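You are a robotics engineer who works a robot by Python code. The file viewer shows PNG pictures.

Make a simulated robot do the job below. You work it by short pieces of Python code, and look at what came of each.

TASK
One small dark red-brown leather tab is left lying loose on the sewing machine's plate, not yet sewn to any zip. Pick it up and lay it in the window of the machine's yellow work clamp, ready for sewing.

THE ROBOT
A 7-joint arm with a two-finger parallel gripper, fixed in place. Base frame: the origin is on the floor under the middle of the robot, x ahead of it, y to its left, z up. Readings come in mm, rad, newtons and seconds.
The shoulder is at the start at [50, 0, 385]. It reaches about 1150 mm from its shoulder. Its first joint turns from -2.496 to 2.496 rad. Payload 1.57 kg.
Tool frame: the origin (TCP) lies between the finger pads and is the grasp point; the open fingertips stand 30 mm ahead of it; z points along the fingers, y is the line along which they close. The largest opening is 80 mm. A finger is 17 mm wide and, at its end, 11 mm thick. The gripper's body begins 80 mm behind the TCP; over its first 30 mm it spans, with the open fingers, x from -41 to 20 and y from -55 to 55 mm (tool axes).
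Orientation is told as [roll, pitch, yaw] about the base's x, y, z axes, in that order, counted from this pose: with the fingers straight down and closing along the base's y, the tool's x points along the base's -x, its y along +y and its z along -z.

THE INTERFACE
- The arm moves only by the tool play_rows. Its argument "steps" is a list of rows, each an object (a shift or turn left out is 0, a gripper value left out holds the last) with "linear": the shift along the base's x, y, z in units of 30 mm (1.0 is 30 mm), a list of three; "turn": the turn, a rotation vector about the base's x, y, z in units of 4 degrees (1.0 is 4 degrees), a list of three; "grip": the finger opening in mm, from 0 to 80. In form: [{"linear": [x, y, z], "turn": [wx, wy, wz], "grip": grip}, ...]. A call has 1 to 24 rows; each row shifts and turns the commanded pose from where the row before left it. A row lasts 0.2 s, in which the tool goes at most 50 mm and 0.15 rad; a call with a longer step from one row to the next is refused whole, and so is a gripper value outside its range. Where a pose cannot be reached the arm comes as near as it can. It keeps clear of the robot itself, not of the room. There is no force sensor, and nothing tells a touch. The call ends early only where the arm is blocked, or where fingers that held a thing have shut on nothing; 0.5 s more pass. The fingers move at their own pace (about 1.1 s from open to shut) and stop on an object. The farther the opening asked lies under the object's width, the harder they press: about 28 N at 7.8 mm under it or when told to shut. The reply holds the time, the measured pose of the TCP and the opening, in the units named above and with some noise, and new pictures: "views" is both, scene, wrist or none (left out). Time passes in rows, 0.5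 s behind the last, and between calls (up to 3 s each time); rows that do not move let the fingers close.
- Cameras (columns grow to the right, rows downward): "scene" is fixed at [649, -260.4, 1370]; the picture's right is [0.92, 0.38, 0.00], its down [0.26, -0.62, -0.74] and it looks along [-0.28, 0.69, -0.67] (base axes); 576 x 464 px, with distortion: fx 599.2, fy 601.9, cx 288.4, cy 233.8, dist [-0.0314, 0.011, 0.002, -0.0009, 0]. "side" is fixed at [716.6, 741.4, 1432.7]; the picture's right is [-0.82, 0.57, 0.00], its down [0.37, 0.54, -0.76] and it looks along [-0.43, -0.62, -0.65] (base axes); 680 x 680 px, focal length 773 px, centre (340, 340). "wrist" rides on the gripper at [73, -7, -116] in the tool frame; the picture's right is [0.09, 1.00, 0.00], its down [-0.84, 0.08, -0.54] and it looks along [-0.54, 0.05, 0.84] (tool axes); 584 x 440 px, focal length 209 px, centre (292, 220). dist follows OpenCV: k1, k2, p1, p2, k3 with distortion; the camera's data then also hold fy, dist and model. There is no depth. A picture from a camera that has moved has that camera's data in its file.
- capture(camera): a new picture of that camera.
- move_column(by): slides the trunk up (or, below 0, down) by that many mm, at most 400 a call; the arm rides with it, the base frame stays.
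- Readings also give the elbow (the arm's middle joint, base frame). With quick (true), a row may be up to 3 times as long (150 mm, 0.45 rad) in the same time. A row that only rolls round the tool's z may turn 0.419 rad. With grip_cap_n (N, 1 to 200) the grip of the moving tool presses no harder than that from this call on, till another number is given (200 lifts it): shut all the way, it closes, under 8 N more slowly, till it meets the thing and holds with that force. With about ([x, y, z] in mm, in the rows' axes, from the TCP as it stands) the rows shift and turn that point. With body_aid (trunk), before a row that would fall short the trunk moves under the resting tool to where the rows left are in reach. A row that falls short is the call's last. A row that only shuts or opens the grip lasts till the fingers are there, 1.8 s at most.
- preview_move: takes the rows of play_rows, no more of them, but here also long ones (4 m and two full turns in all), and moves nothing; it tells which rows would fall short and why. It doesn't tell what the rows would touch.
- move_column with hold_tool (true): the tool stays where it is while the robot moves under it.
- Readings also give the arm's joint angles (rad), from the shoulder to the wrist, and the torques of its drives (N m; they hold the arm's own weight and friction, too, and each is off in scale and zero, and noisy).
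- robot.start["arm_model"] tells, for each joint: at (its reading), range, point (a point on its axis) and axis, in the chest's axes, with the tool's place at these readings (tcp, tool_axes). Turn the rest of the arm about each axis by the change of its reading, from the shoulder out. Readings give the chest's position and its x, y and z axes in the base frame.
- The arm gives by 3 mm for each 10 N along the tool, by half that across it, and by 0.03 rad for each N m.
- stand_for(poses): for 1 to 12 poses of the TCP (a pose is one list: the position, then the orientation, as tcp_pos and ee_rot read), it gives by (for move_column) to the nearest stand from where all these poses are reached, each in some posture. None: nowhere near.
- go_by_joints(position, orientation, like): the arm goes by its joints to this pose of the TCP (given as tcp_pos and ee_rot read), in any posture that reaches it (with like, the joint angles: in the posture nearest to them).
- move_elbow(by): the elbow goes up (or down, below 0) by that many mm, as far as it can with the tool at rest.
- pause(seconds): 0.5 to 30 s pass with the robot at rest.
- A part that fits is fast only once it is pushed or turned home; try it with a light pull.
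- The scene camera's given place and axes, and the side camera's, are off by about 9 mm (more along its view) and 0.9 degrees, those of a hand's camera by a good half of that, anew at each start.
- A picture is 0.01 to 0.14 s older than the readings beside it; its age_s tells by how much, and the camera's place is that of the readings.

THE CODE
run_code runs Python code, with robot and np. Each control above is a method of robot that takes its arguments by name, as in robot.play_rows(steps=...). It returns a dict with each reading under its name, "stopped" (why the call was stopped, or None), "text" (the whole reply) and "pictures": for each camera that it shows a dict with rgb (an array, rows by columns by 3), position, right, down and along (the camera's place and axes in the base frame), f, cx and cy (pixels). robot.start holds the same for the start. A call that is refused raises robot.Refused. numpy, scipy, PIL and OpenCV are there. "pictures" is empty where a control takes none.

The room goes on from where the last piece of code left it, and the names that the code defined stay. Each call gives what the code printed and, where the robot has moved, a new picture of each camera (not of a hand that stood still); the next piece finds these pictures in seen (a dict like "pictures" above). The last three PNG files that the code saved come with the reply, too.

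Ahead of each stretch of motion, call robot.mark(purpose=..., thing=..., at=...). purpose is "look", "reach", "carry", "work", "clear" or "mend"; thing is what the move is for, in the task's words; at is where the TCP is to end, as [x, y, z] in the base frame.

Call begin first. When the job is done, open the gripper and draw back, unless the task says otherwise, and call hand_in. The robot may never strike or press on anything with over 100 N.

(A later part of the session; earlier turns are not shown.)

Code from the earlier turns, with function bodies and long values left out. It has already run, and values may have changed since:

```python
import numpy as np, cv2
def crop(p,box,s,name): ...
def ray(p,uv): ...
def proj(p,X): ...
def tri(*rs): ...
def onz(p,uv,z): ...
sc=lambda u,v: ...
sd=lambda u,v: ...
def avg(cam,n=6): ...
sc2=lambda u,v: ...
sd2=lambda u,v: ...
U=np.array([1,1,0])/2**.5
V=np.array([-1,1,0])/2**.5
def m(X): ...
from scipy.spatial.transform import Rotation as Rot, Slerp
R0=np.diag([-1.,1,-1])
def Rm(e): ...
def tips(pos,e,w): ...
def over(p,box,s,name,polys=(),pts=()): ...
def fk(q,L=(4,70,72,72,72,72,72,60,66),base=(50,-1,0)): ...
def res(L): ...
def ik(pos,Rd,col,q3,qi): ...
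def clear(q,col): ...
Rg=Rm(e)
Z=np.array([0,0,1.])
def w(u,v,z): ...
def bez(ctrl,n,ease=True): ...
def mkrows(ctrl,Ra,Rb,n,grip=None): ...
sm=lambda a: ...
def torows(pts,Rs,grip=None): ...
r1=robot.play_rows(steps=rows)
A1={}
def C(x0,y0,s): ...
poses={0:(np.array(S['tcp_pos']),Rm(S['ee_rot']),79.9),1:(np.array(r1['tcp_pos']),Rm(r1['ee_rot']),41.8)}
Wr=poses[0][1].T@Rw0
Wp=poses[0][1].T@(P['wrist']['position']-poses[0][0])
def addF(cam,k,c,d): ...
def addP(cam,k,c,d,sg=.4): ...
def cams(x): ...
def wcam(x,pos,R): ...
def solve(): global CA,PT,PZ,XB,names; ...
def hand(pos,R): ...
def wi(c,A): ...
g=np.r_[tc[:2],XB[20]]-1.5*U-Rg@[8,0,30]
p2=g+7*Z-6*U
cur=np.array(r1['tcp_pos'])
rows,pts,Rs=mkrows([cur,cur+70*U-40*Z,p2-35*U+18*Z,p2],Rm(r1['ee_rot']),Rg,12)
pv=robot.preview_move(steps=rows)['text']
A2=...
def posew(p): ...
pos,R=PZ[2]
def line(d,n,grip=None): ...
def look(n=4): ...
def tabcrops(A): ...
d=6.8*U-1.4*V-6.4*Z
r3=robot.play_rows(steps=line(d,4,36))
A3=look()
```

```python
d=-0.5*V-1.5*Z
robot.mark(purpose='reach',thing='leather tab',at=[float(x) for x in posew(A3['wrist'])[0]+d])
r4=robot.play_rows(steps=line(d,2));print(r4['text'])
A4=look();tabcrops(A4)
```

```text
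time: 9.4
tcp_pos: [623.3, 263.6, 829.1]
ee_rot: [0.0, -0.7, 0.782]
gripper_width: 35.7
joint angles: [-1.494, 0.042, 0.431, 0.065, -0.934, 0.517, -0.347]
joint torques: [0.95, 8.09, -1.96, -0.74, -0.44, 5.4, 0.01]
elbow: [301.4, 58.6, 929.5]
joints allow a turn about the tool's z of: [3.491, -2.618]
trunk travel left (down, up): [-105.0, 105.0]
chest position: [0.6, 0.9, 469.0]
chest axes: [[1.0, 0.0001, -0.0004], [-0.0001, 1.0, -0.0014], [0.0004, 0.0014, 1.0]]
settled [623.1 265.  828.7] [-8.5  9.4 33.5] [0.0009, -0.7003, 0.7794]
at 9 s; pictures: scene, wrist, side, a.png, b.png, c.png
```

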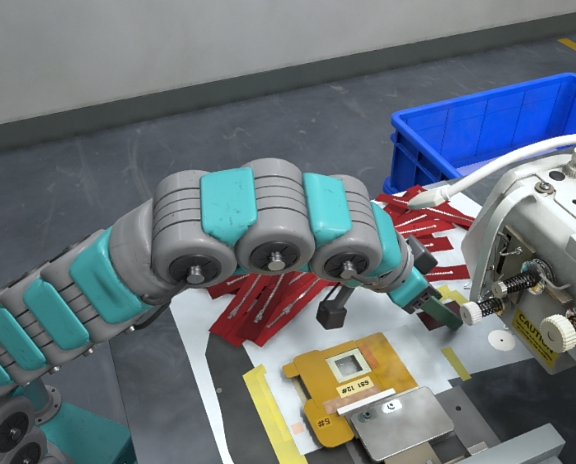

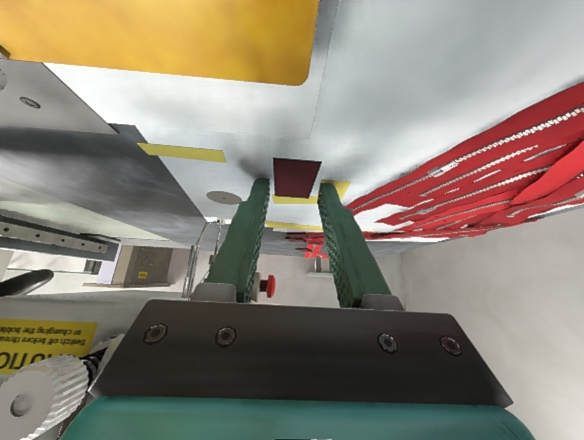

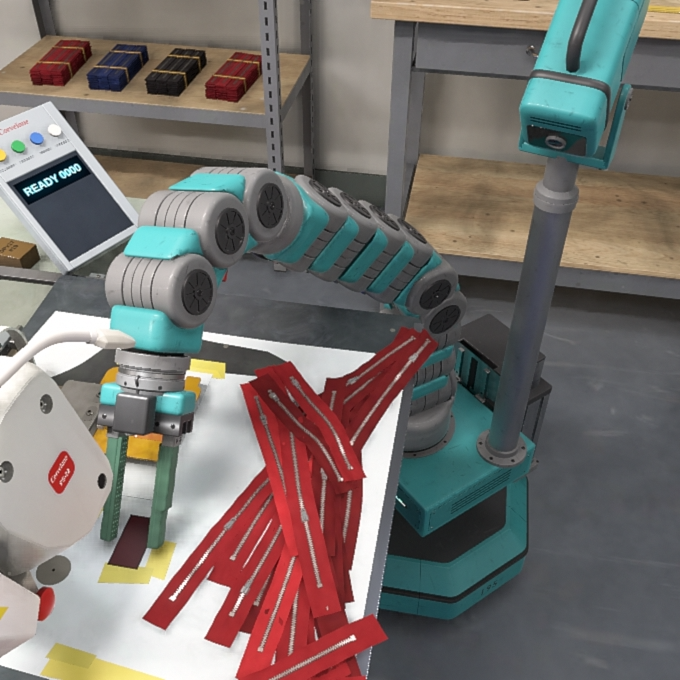

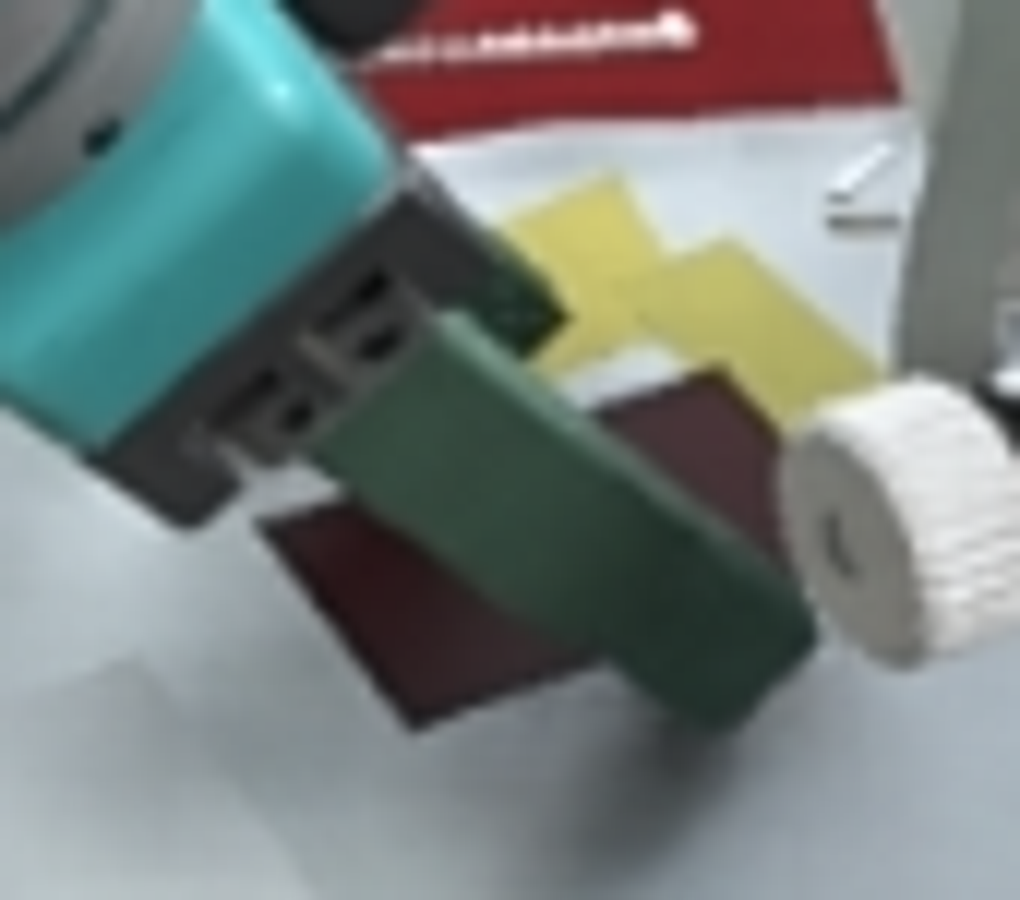

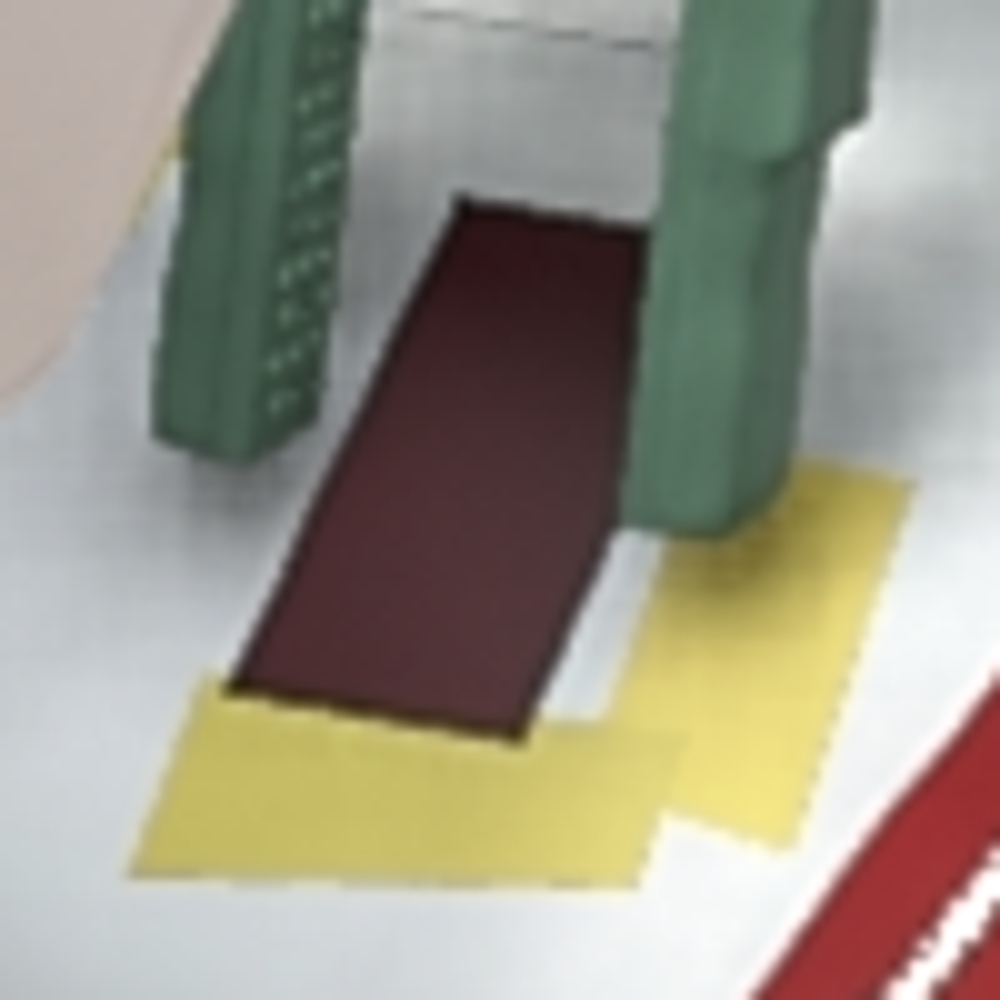

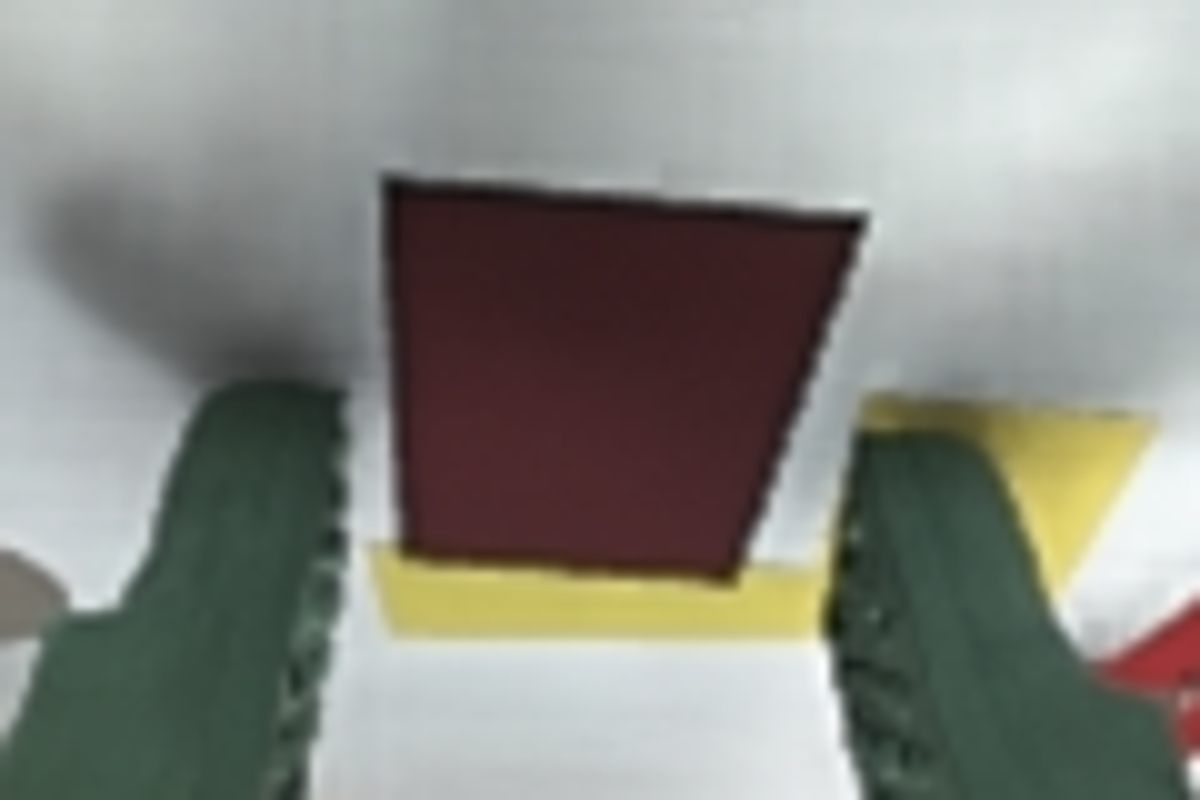

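```python
robot.mark(purpose='reach',thing='leather tab',at=[623.3,264.3,829.0])
r5=robot.play_rows(steps=[{'linear':[0,0,0.6/30],'grip':26},{'grip':26},{},{}]);print(r5['text'])
A5=look();tabcrops(A5)
```

```text
time: 10.8
tcp_pos: [625.8, 262.6, 827.9]
ee_rot: [0.0, -0.704, 0.777]
gripper_width: 25.6
joint angles: [-1.489, 0.04, 0.433, 0.066, -0.937, 0.515, -0.342]
joint torques: [-1.45, 4.93, -4.5, 6.75, 0.91, 4.95, 0.07]
elbow: [302.5, 56.8, 931.5]
joints allow a turn about the tool's z of: [3.665, -2.618]
trunk travel left (down, up): [-105.0, 105.0]
chest position: [0.9, 0.7, 468.9]
chest axes: [[1.0, 0.0, -0.001], [0.0, 1.0, -0.0012], [0.001, 0.0012, 1.0]]
settled [624.9 263.2 828.9] [-8.5  6.9 33.7] [-0.0011, -0.703, 0.7776]
at 11 s; pictures: scene, wrist, side, a.png, b.png, c.png
```

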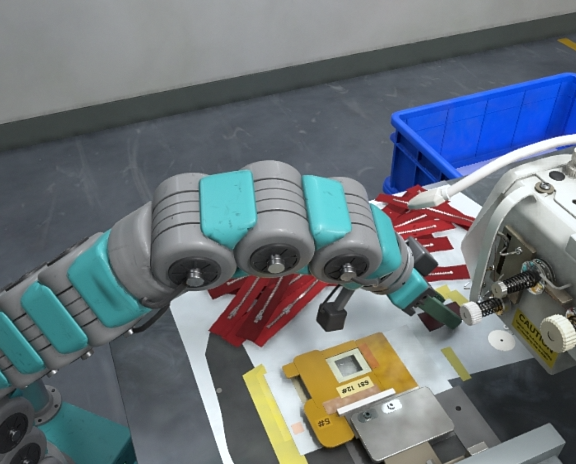

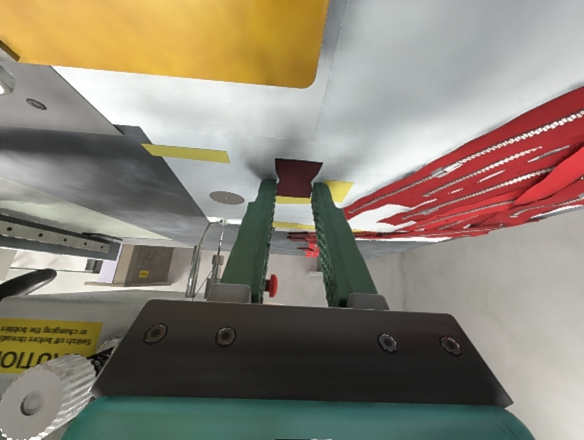

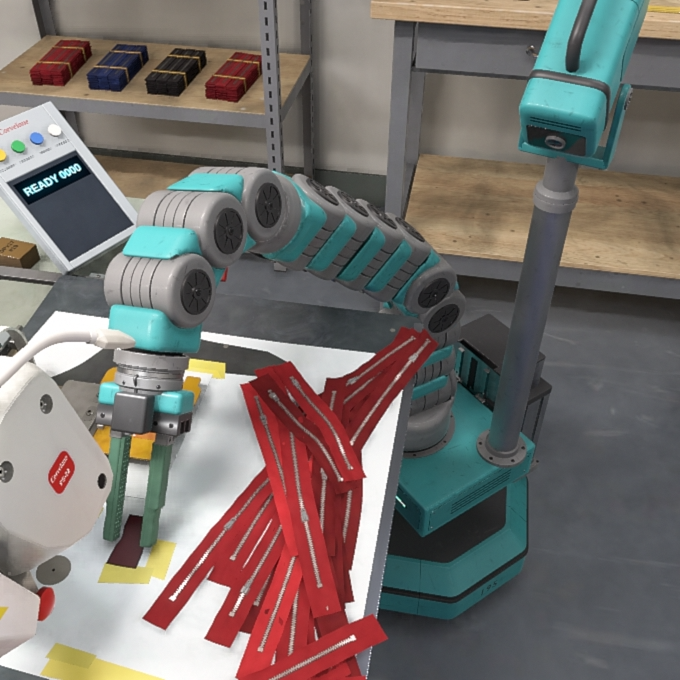

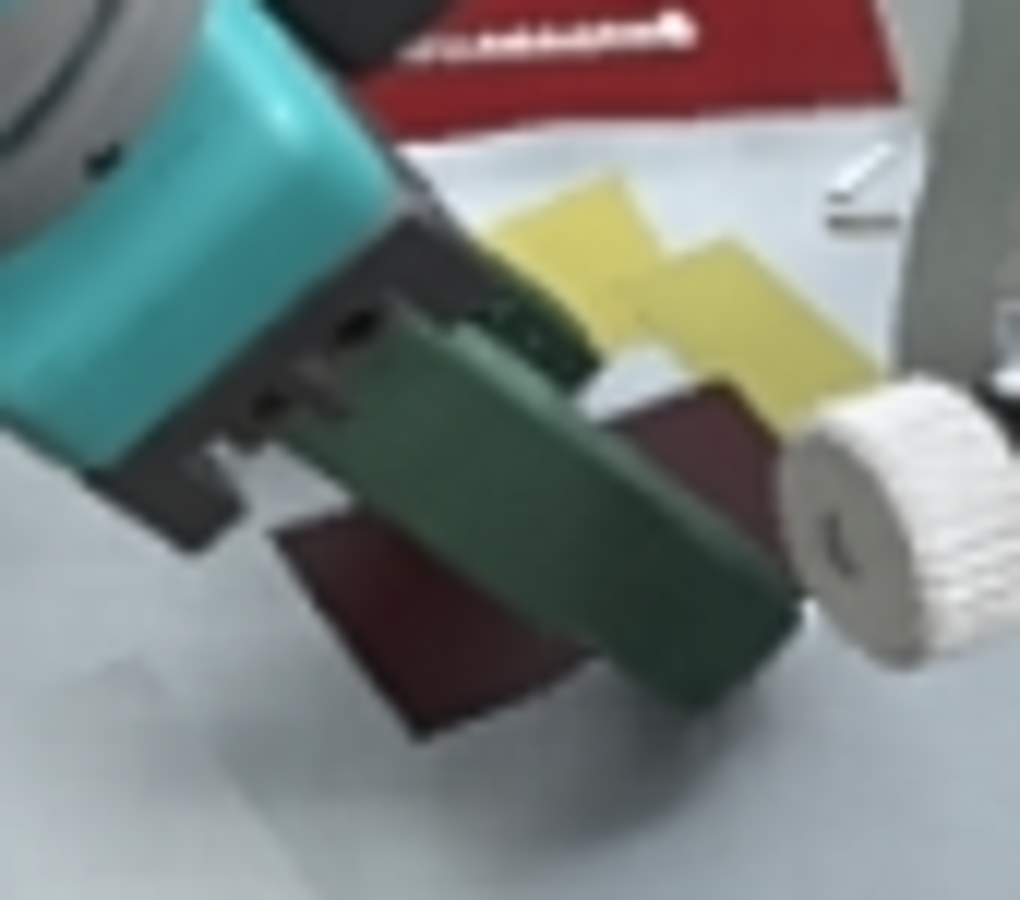

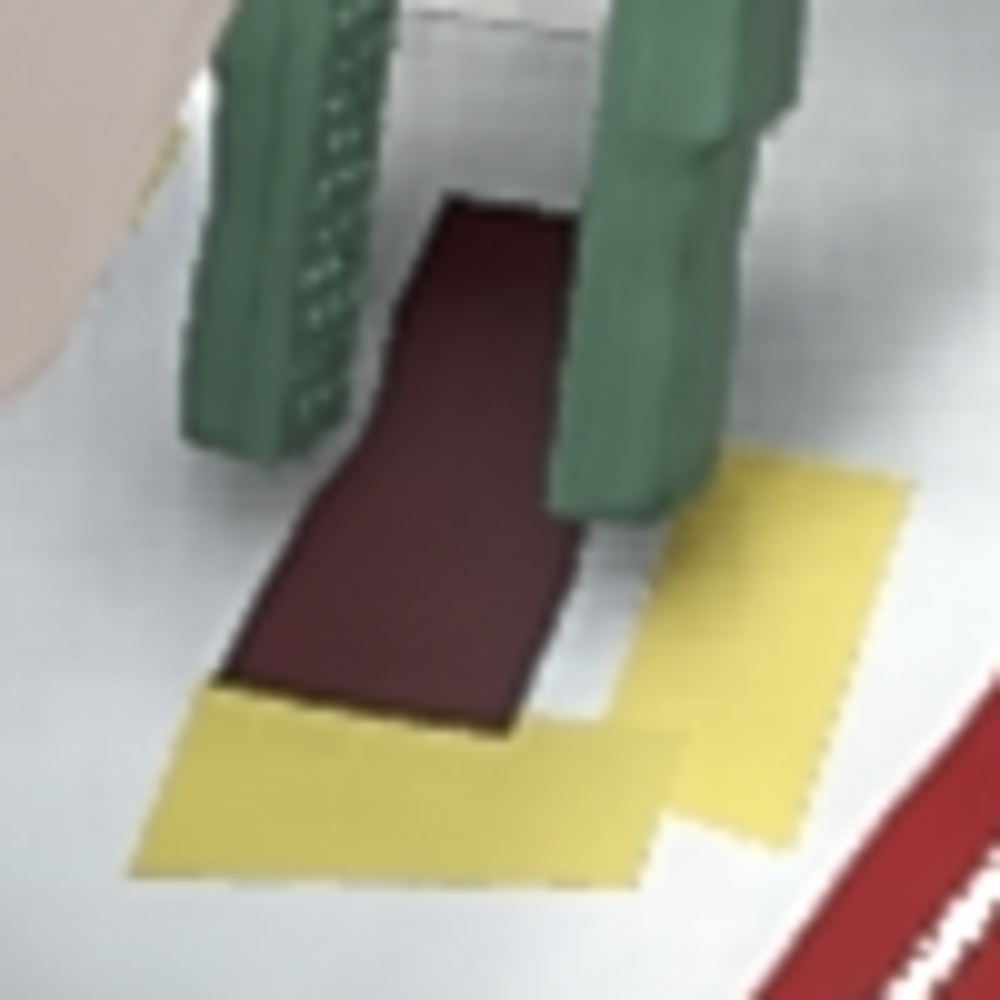

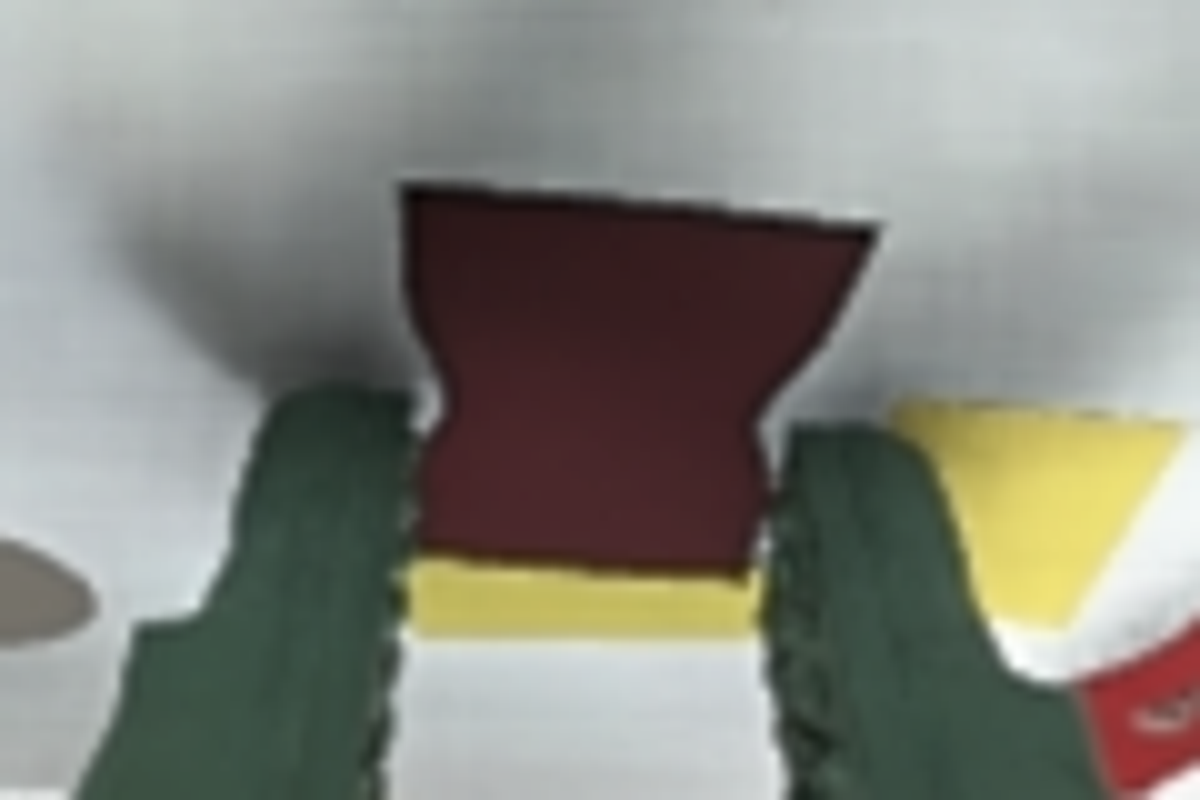

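```python
d=-24*U+26*Z-2*V
rows,_,_=mkrows([np.zeros(3),12*Z,d+10*U-4*Z,d],Rg,Rg,7)
robot.mark(purpose='carry',thing='leather tab',at=[float(x) for x in posew(A5['wrist'])[0]+d])
r6=robot.play_rows(steps=rows);print(r6['text'])
A6=look()
crop(A6['scene'],(380,270,480,345),12,'a.png');crop(A6['side'],(85,460,185,595),8,'b.png');crop(A6['wrist'],(235,140,355,220),10,'c.png')
```

```text
time: 12.6
tcp_pos: [609.1, 245.1, 851.6]
ee_rot: [-0.001, -0.699, 0.78]
gripper_width: 25.6
joint angles: [-1.541, 0.026, 0.414, 0.051, -0.991, 0.543, -0.354]
joint torques: [-0.69, -4.35, -8.3, 0.29, 0.65, -0.56, -0.01]
elbow: [288.3, 46.5, 940.4]
joints allow a turn about the tool's z of: [3.665, -2.618]
trunk travel left (down, up): [-105.0, 105.0]
chest position: [1.0, 0.9, 468.8]
chest axes: [[1.0, 0.0, -0.0013], [0.0, 1.0, -0.0015], [0.0013, 0.0015, 1.0]]
settled [609.5 244.1 853.1] [-32.8   4.2  57.9] [-0.0041, -0.6991, 0.7838]
at 13 s; pictures: scene, wrist, side, a.png, b.png, c.png
```

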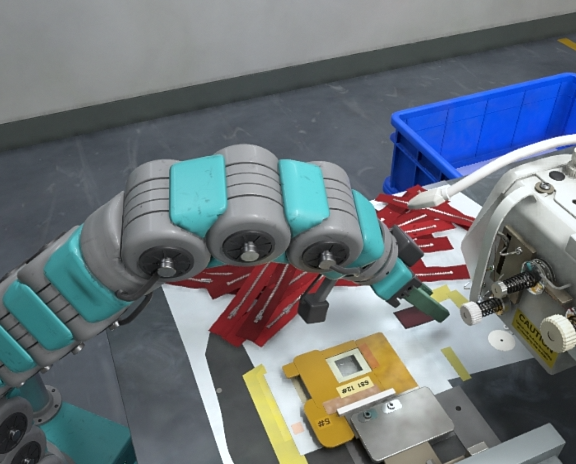

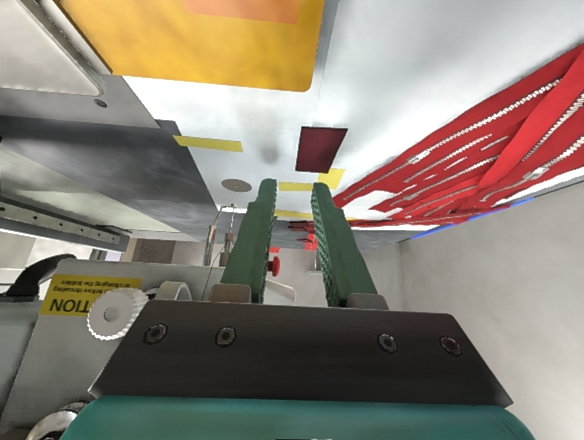

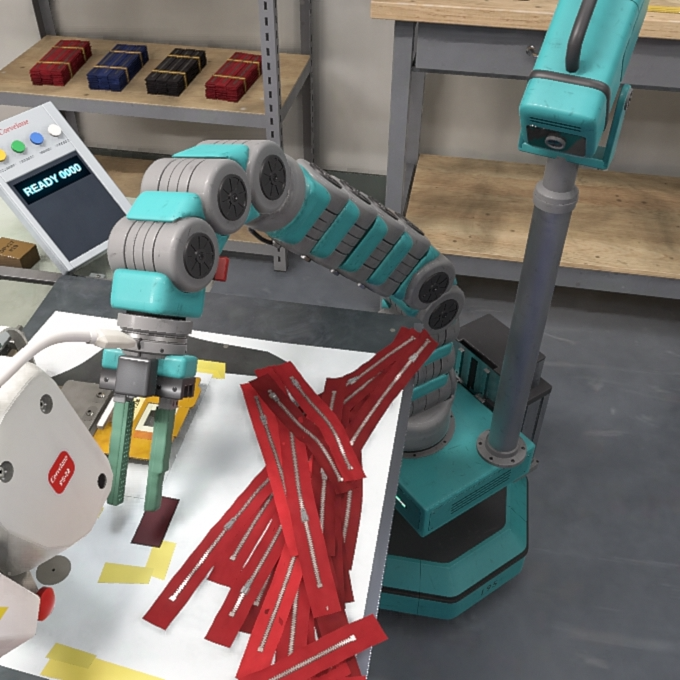

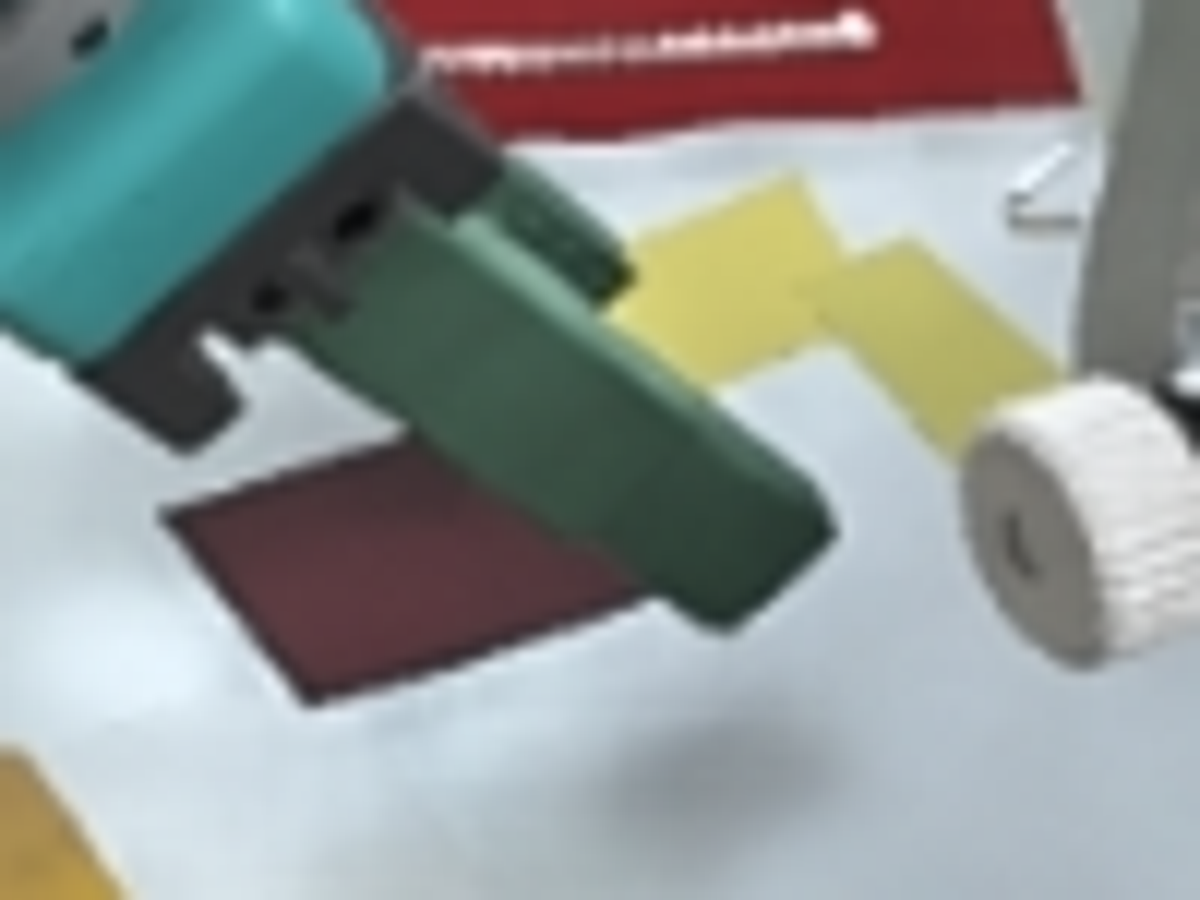

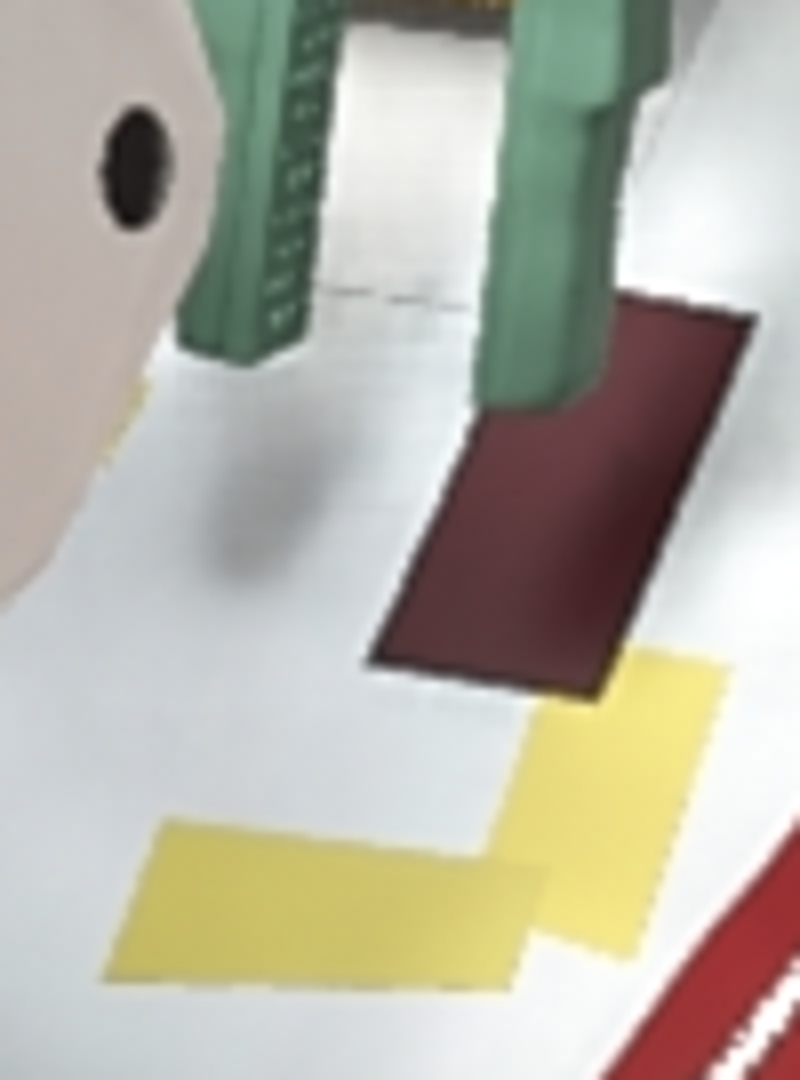

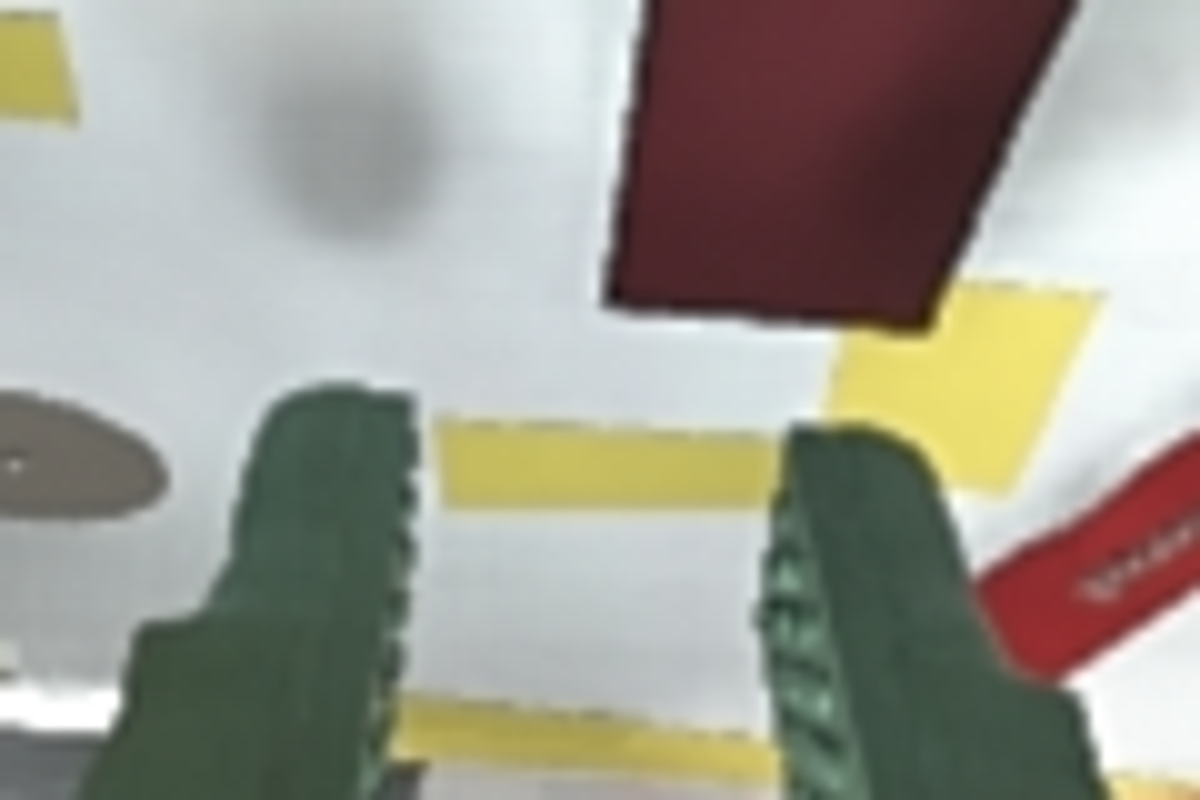

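```python
c=C(85,460,8)
for n,uv in {'A':(760,316),'C':(600,703),'D':(364,664)}.items(): print(n,m(onz(CA['side'],c(*uv),801)))
c=C(380,270,12)
for n,uv in {'A':(156,513),'B':(310,708)}.items(): print(n,m(onz(CA['scene'],c(*uv),801)))
w6=wcam(XB,*posew(A6['wrist']));c=C(235,140,10)
for n,uv in {'C':(930,333),'D':(602,306)}.items(): print(n,m(onz(w6,c(*uv),801)))
crop(A6['wrist'],(280,115,360,185),14,'a.png')
crop(A5['wrist'],(260,150,335,205),16,'b.png')
```

```text
A [-49.9  35.7   5.8]
C [ 8.  36.1  5.8]
D [8.1 6.4 5.8]
A [-49.4  36.8   5.8]
B [-48.    7.9   5.8]
C [ 7.2 34.4  5.8]
D [7.3 5.1 5.8]
at 13 s; pictures: a.png, b.png
```

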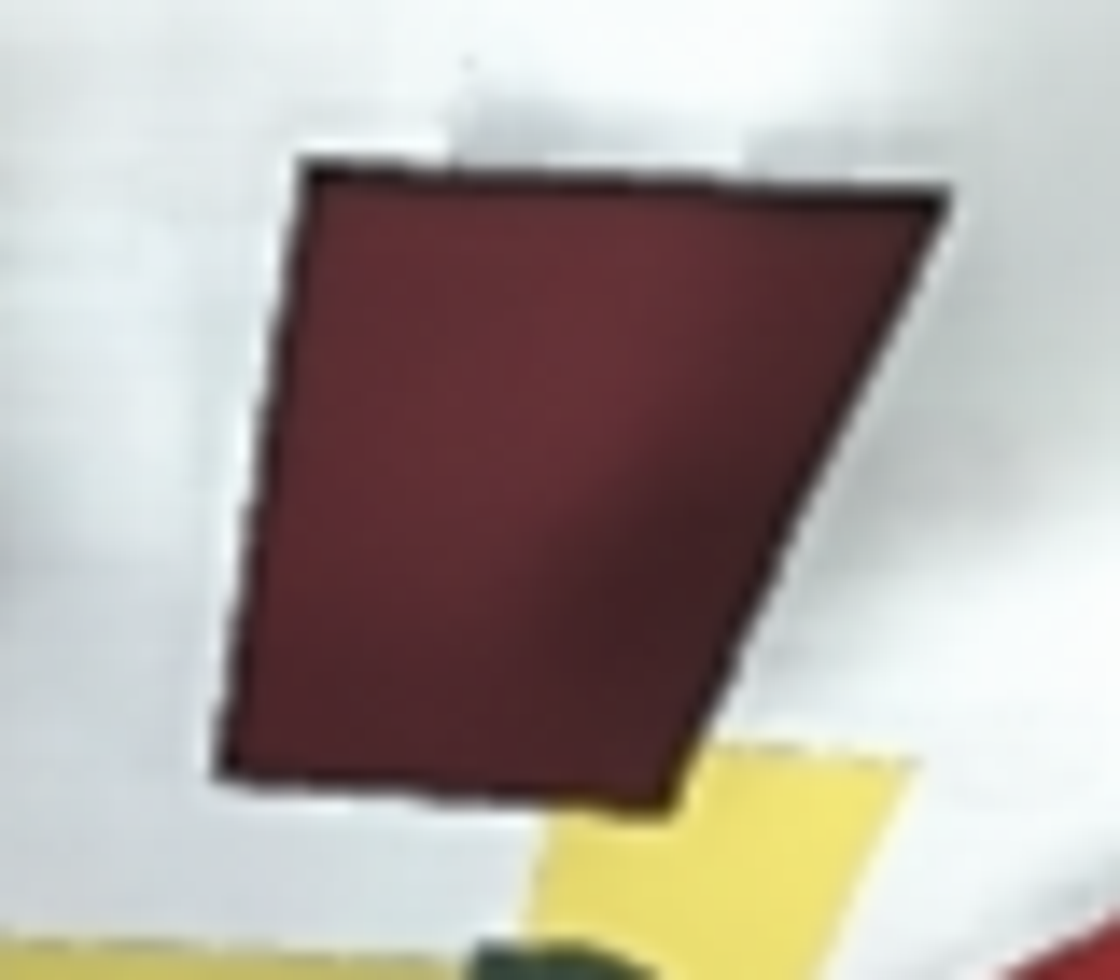

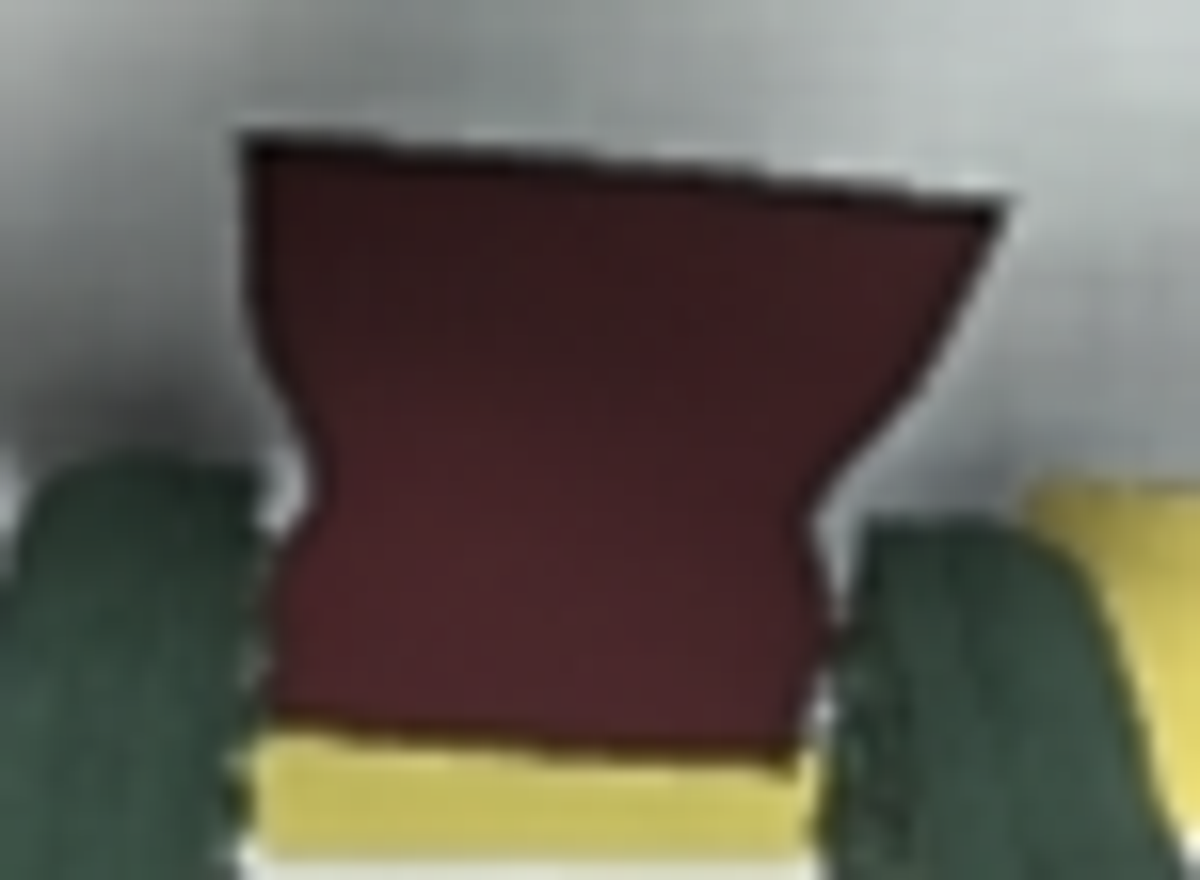

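```python
Rg2=Rm([0,-np.radians(33),np.pi/4])
cur=(posew(A6['wrist'])[0]+np.array(r6['tcp_pos']))/2
ct=w(-21.2,21.0,0);ct[2]=800.4
g2=ct-Rg2@[8,0,30]
for n in('lamptip','lampneck','nose'):print(n,Rg2.T@(PT[n]-g2))
rows,pts,Rs=mkrows([cur,cur+12*V,g2+16*Z,g2],Rg,Rg2,9,40)
print([round((R.T@(PT['lamptip']-p))[0]) for p,R in zip(pts,Rs)])
pv=robot.preview_move(steps=rows)['text'];print(pv,g2)
if 'every row' in pv:
    robot.mark(purpose='mend',thing='leather tab',at=[float(x) for x in g2])
    r7=robot.play_rows(steps=rows);print(r7['text'])
    A7=look()
def tabcrops(A):
    crop(A['scene'],(370,270,460,345),12,'a.png');crop(A['side'],(105,470,205,570),10,'b.png');crop(A['wrist'],(235,140,355,220),10,'c.png')
tabcrops(A7)
```

```text
lamptip [ -59.3   -6.  -156.5]
lampneck [ -92.1  -29.5 -163.3]
nose [-78.5  -8.5 -37.5]
[-65, -64, -63, -61, -60, -60, -60, -59, -59, -59]
every row is in reach [599.1 257.4 829.9]
time: 14.8
tcp_pos: [597.0, 256.5, 830.0]
ee_rot: [0.004, -0.573, 0.778]
gripper_width: 39.7
joint angles: [-1.407, 0.098, 0.382, 0.019, -0.792, 0.597, -0.414]
joint torques: [0.21, -8.55, -7.9, -0.95, 0.58, -0.51, -0.01]
elbow: [295.0, 88.4, 942.7]
joints allow a turn about the tool's z of: [3.491, -2.618]
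trunk travel left (down, up): [-105.0, 105.0]
chest position: [0.5, 1.4, 468.9]
chest axes: [[1.0, 0.0, -0.0014], [0.0, 1.0, -0.0019], [0.0014, 0.0019, 1.0]]
settled [598.7 257.3 830.8] [-31.2  21.2  35.6] [0.006, -0.5734, 0.7783]
at 15 s; pictures: scene, wrist, side, a.png, b.png, c.png
```

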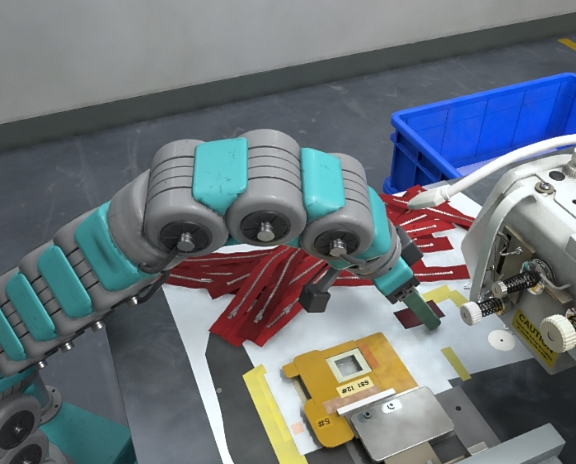

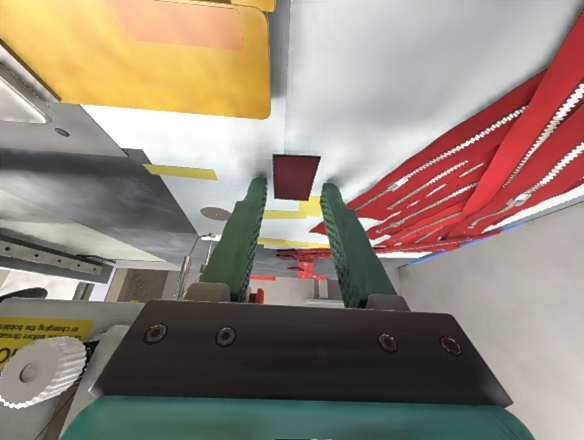

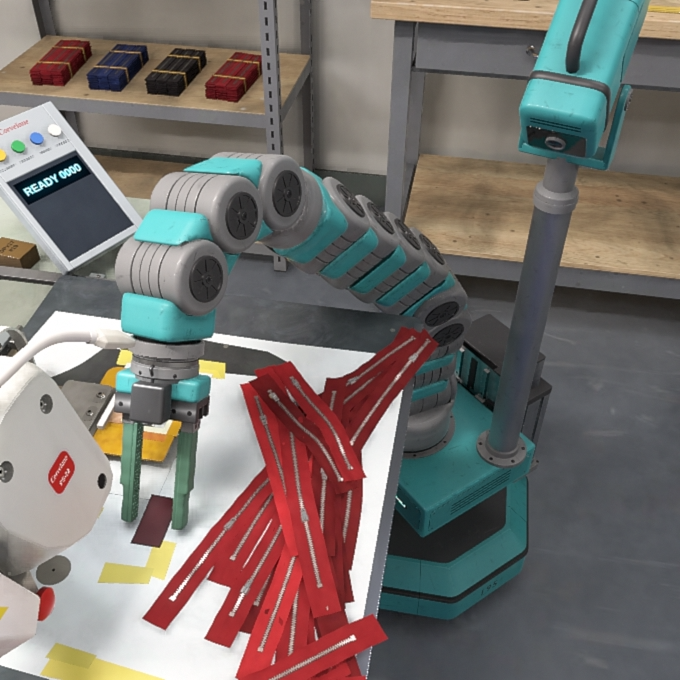

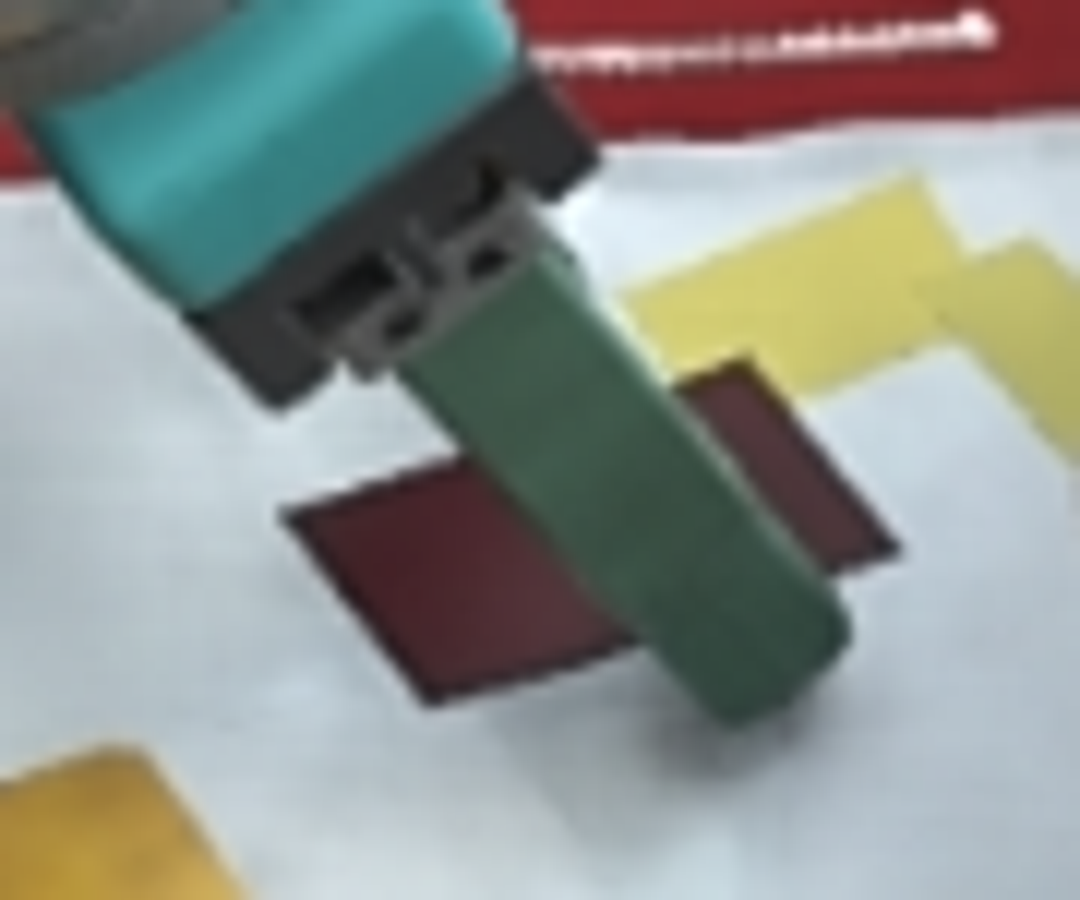

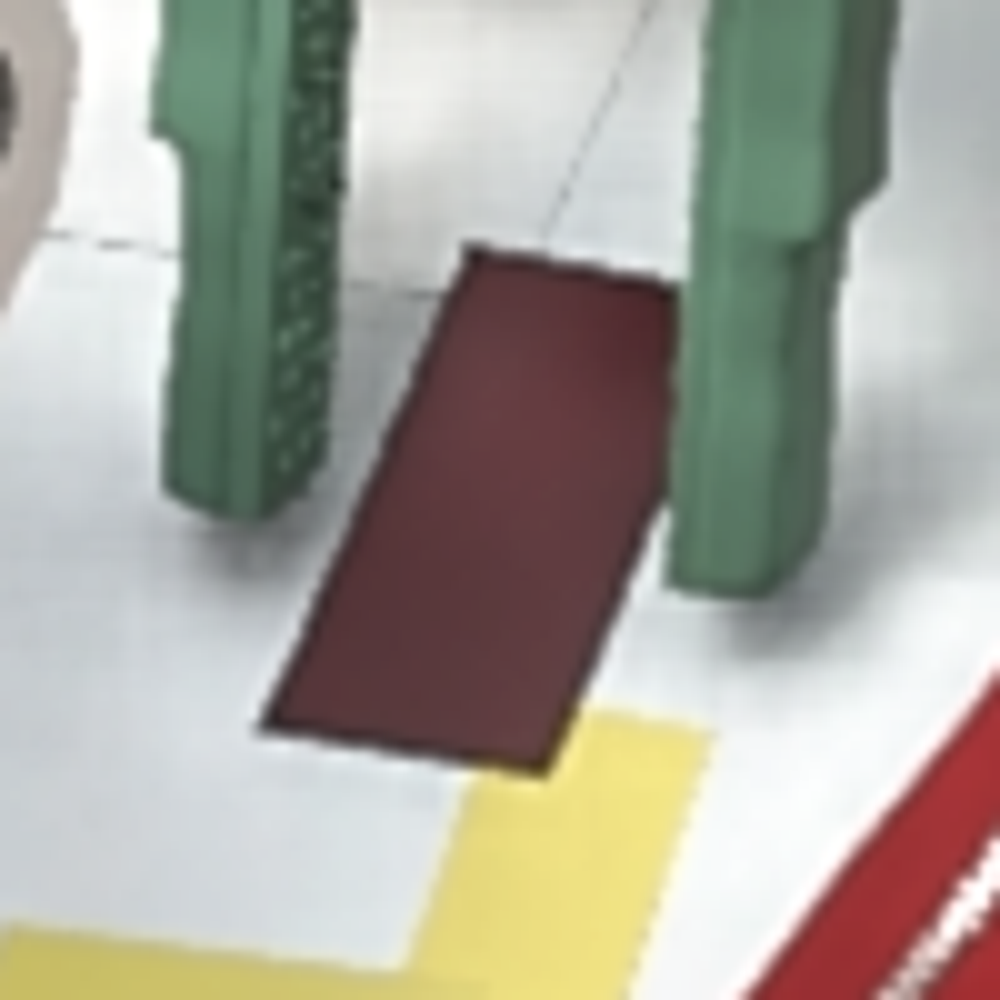

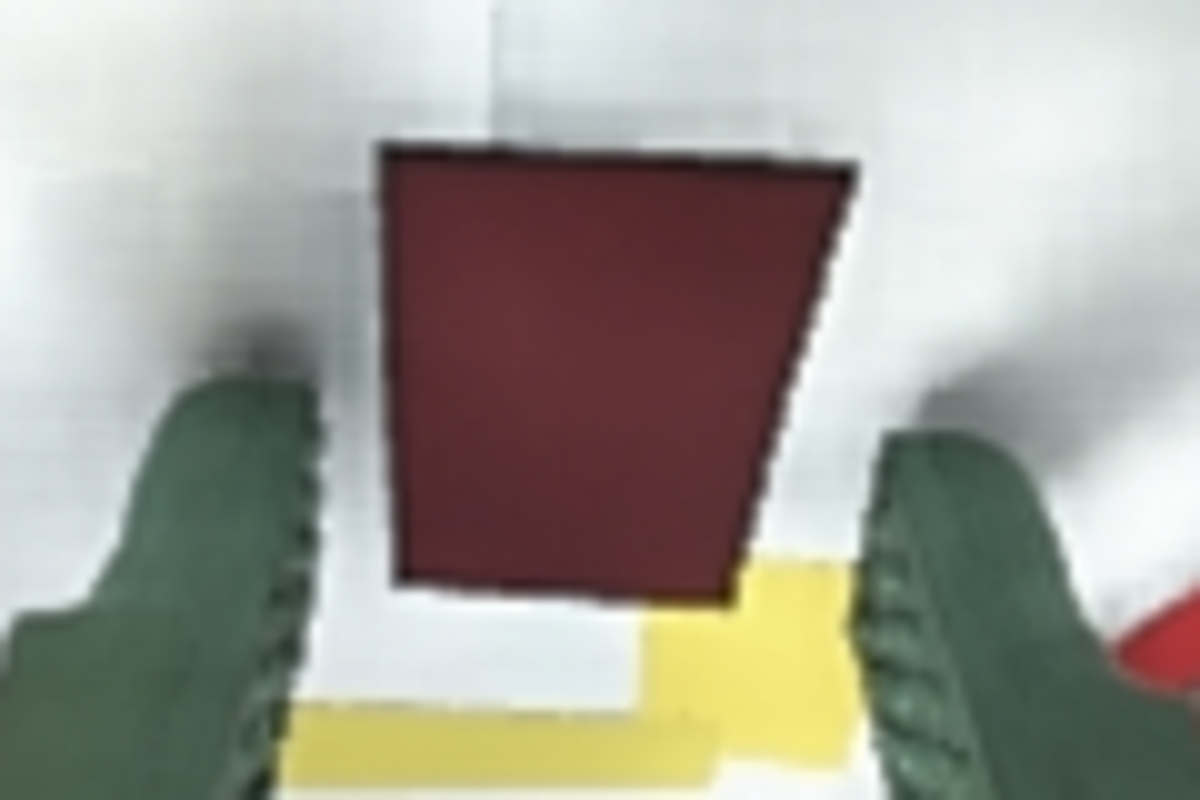

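```python
robot.mark(purpose='mend',thing='leather tab',at=[598.3,257.0,829.6])
r8=robot.play_rows(steps=[{'linear':[0,0,-1.0/30]},{'grip':12},{},{}]);print(r8['text'])
A8=look();tabcrops(A8)
```

```text
time: 16.2
tcp_pos: [598.4, 259.2, 830.5]
ee_rot: [0.004, -0.573, 0.778]
gripper_width: 11.7
joint angles: [-1.407, 0.096, 0.382, 0.021, -0.794, 0.595, -0.41]
joint torques: [-0.29, -8.63, -7.99, -0.92, 0.51, -0.34, 0.09]
elbow: [294.3, 89.7, 942.3]
joints allow a turn about the tool's z of: [3.491, -2.618]
trunk travel left (down, up): [-105.0, 105.0]
chest position: [0.5, 1.4, 468.9]
chest axes: [[1.0, 0.0, -0.0013], [0.0, 1.0, -0.0019], [0.0013, 0.0019, 1.0]]
settled [598.9 256.4 829.7] [-31.7  20.5  34.5] [0.0037, -0.5723, 0.779]
at 16 s; pictures: scene, wrist, side, a.png, b.png, c.png
```

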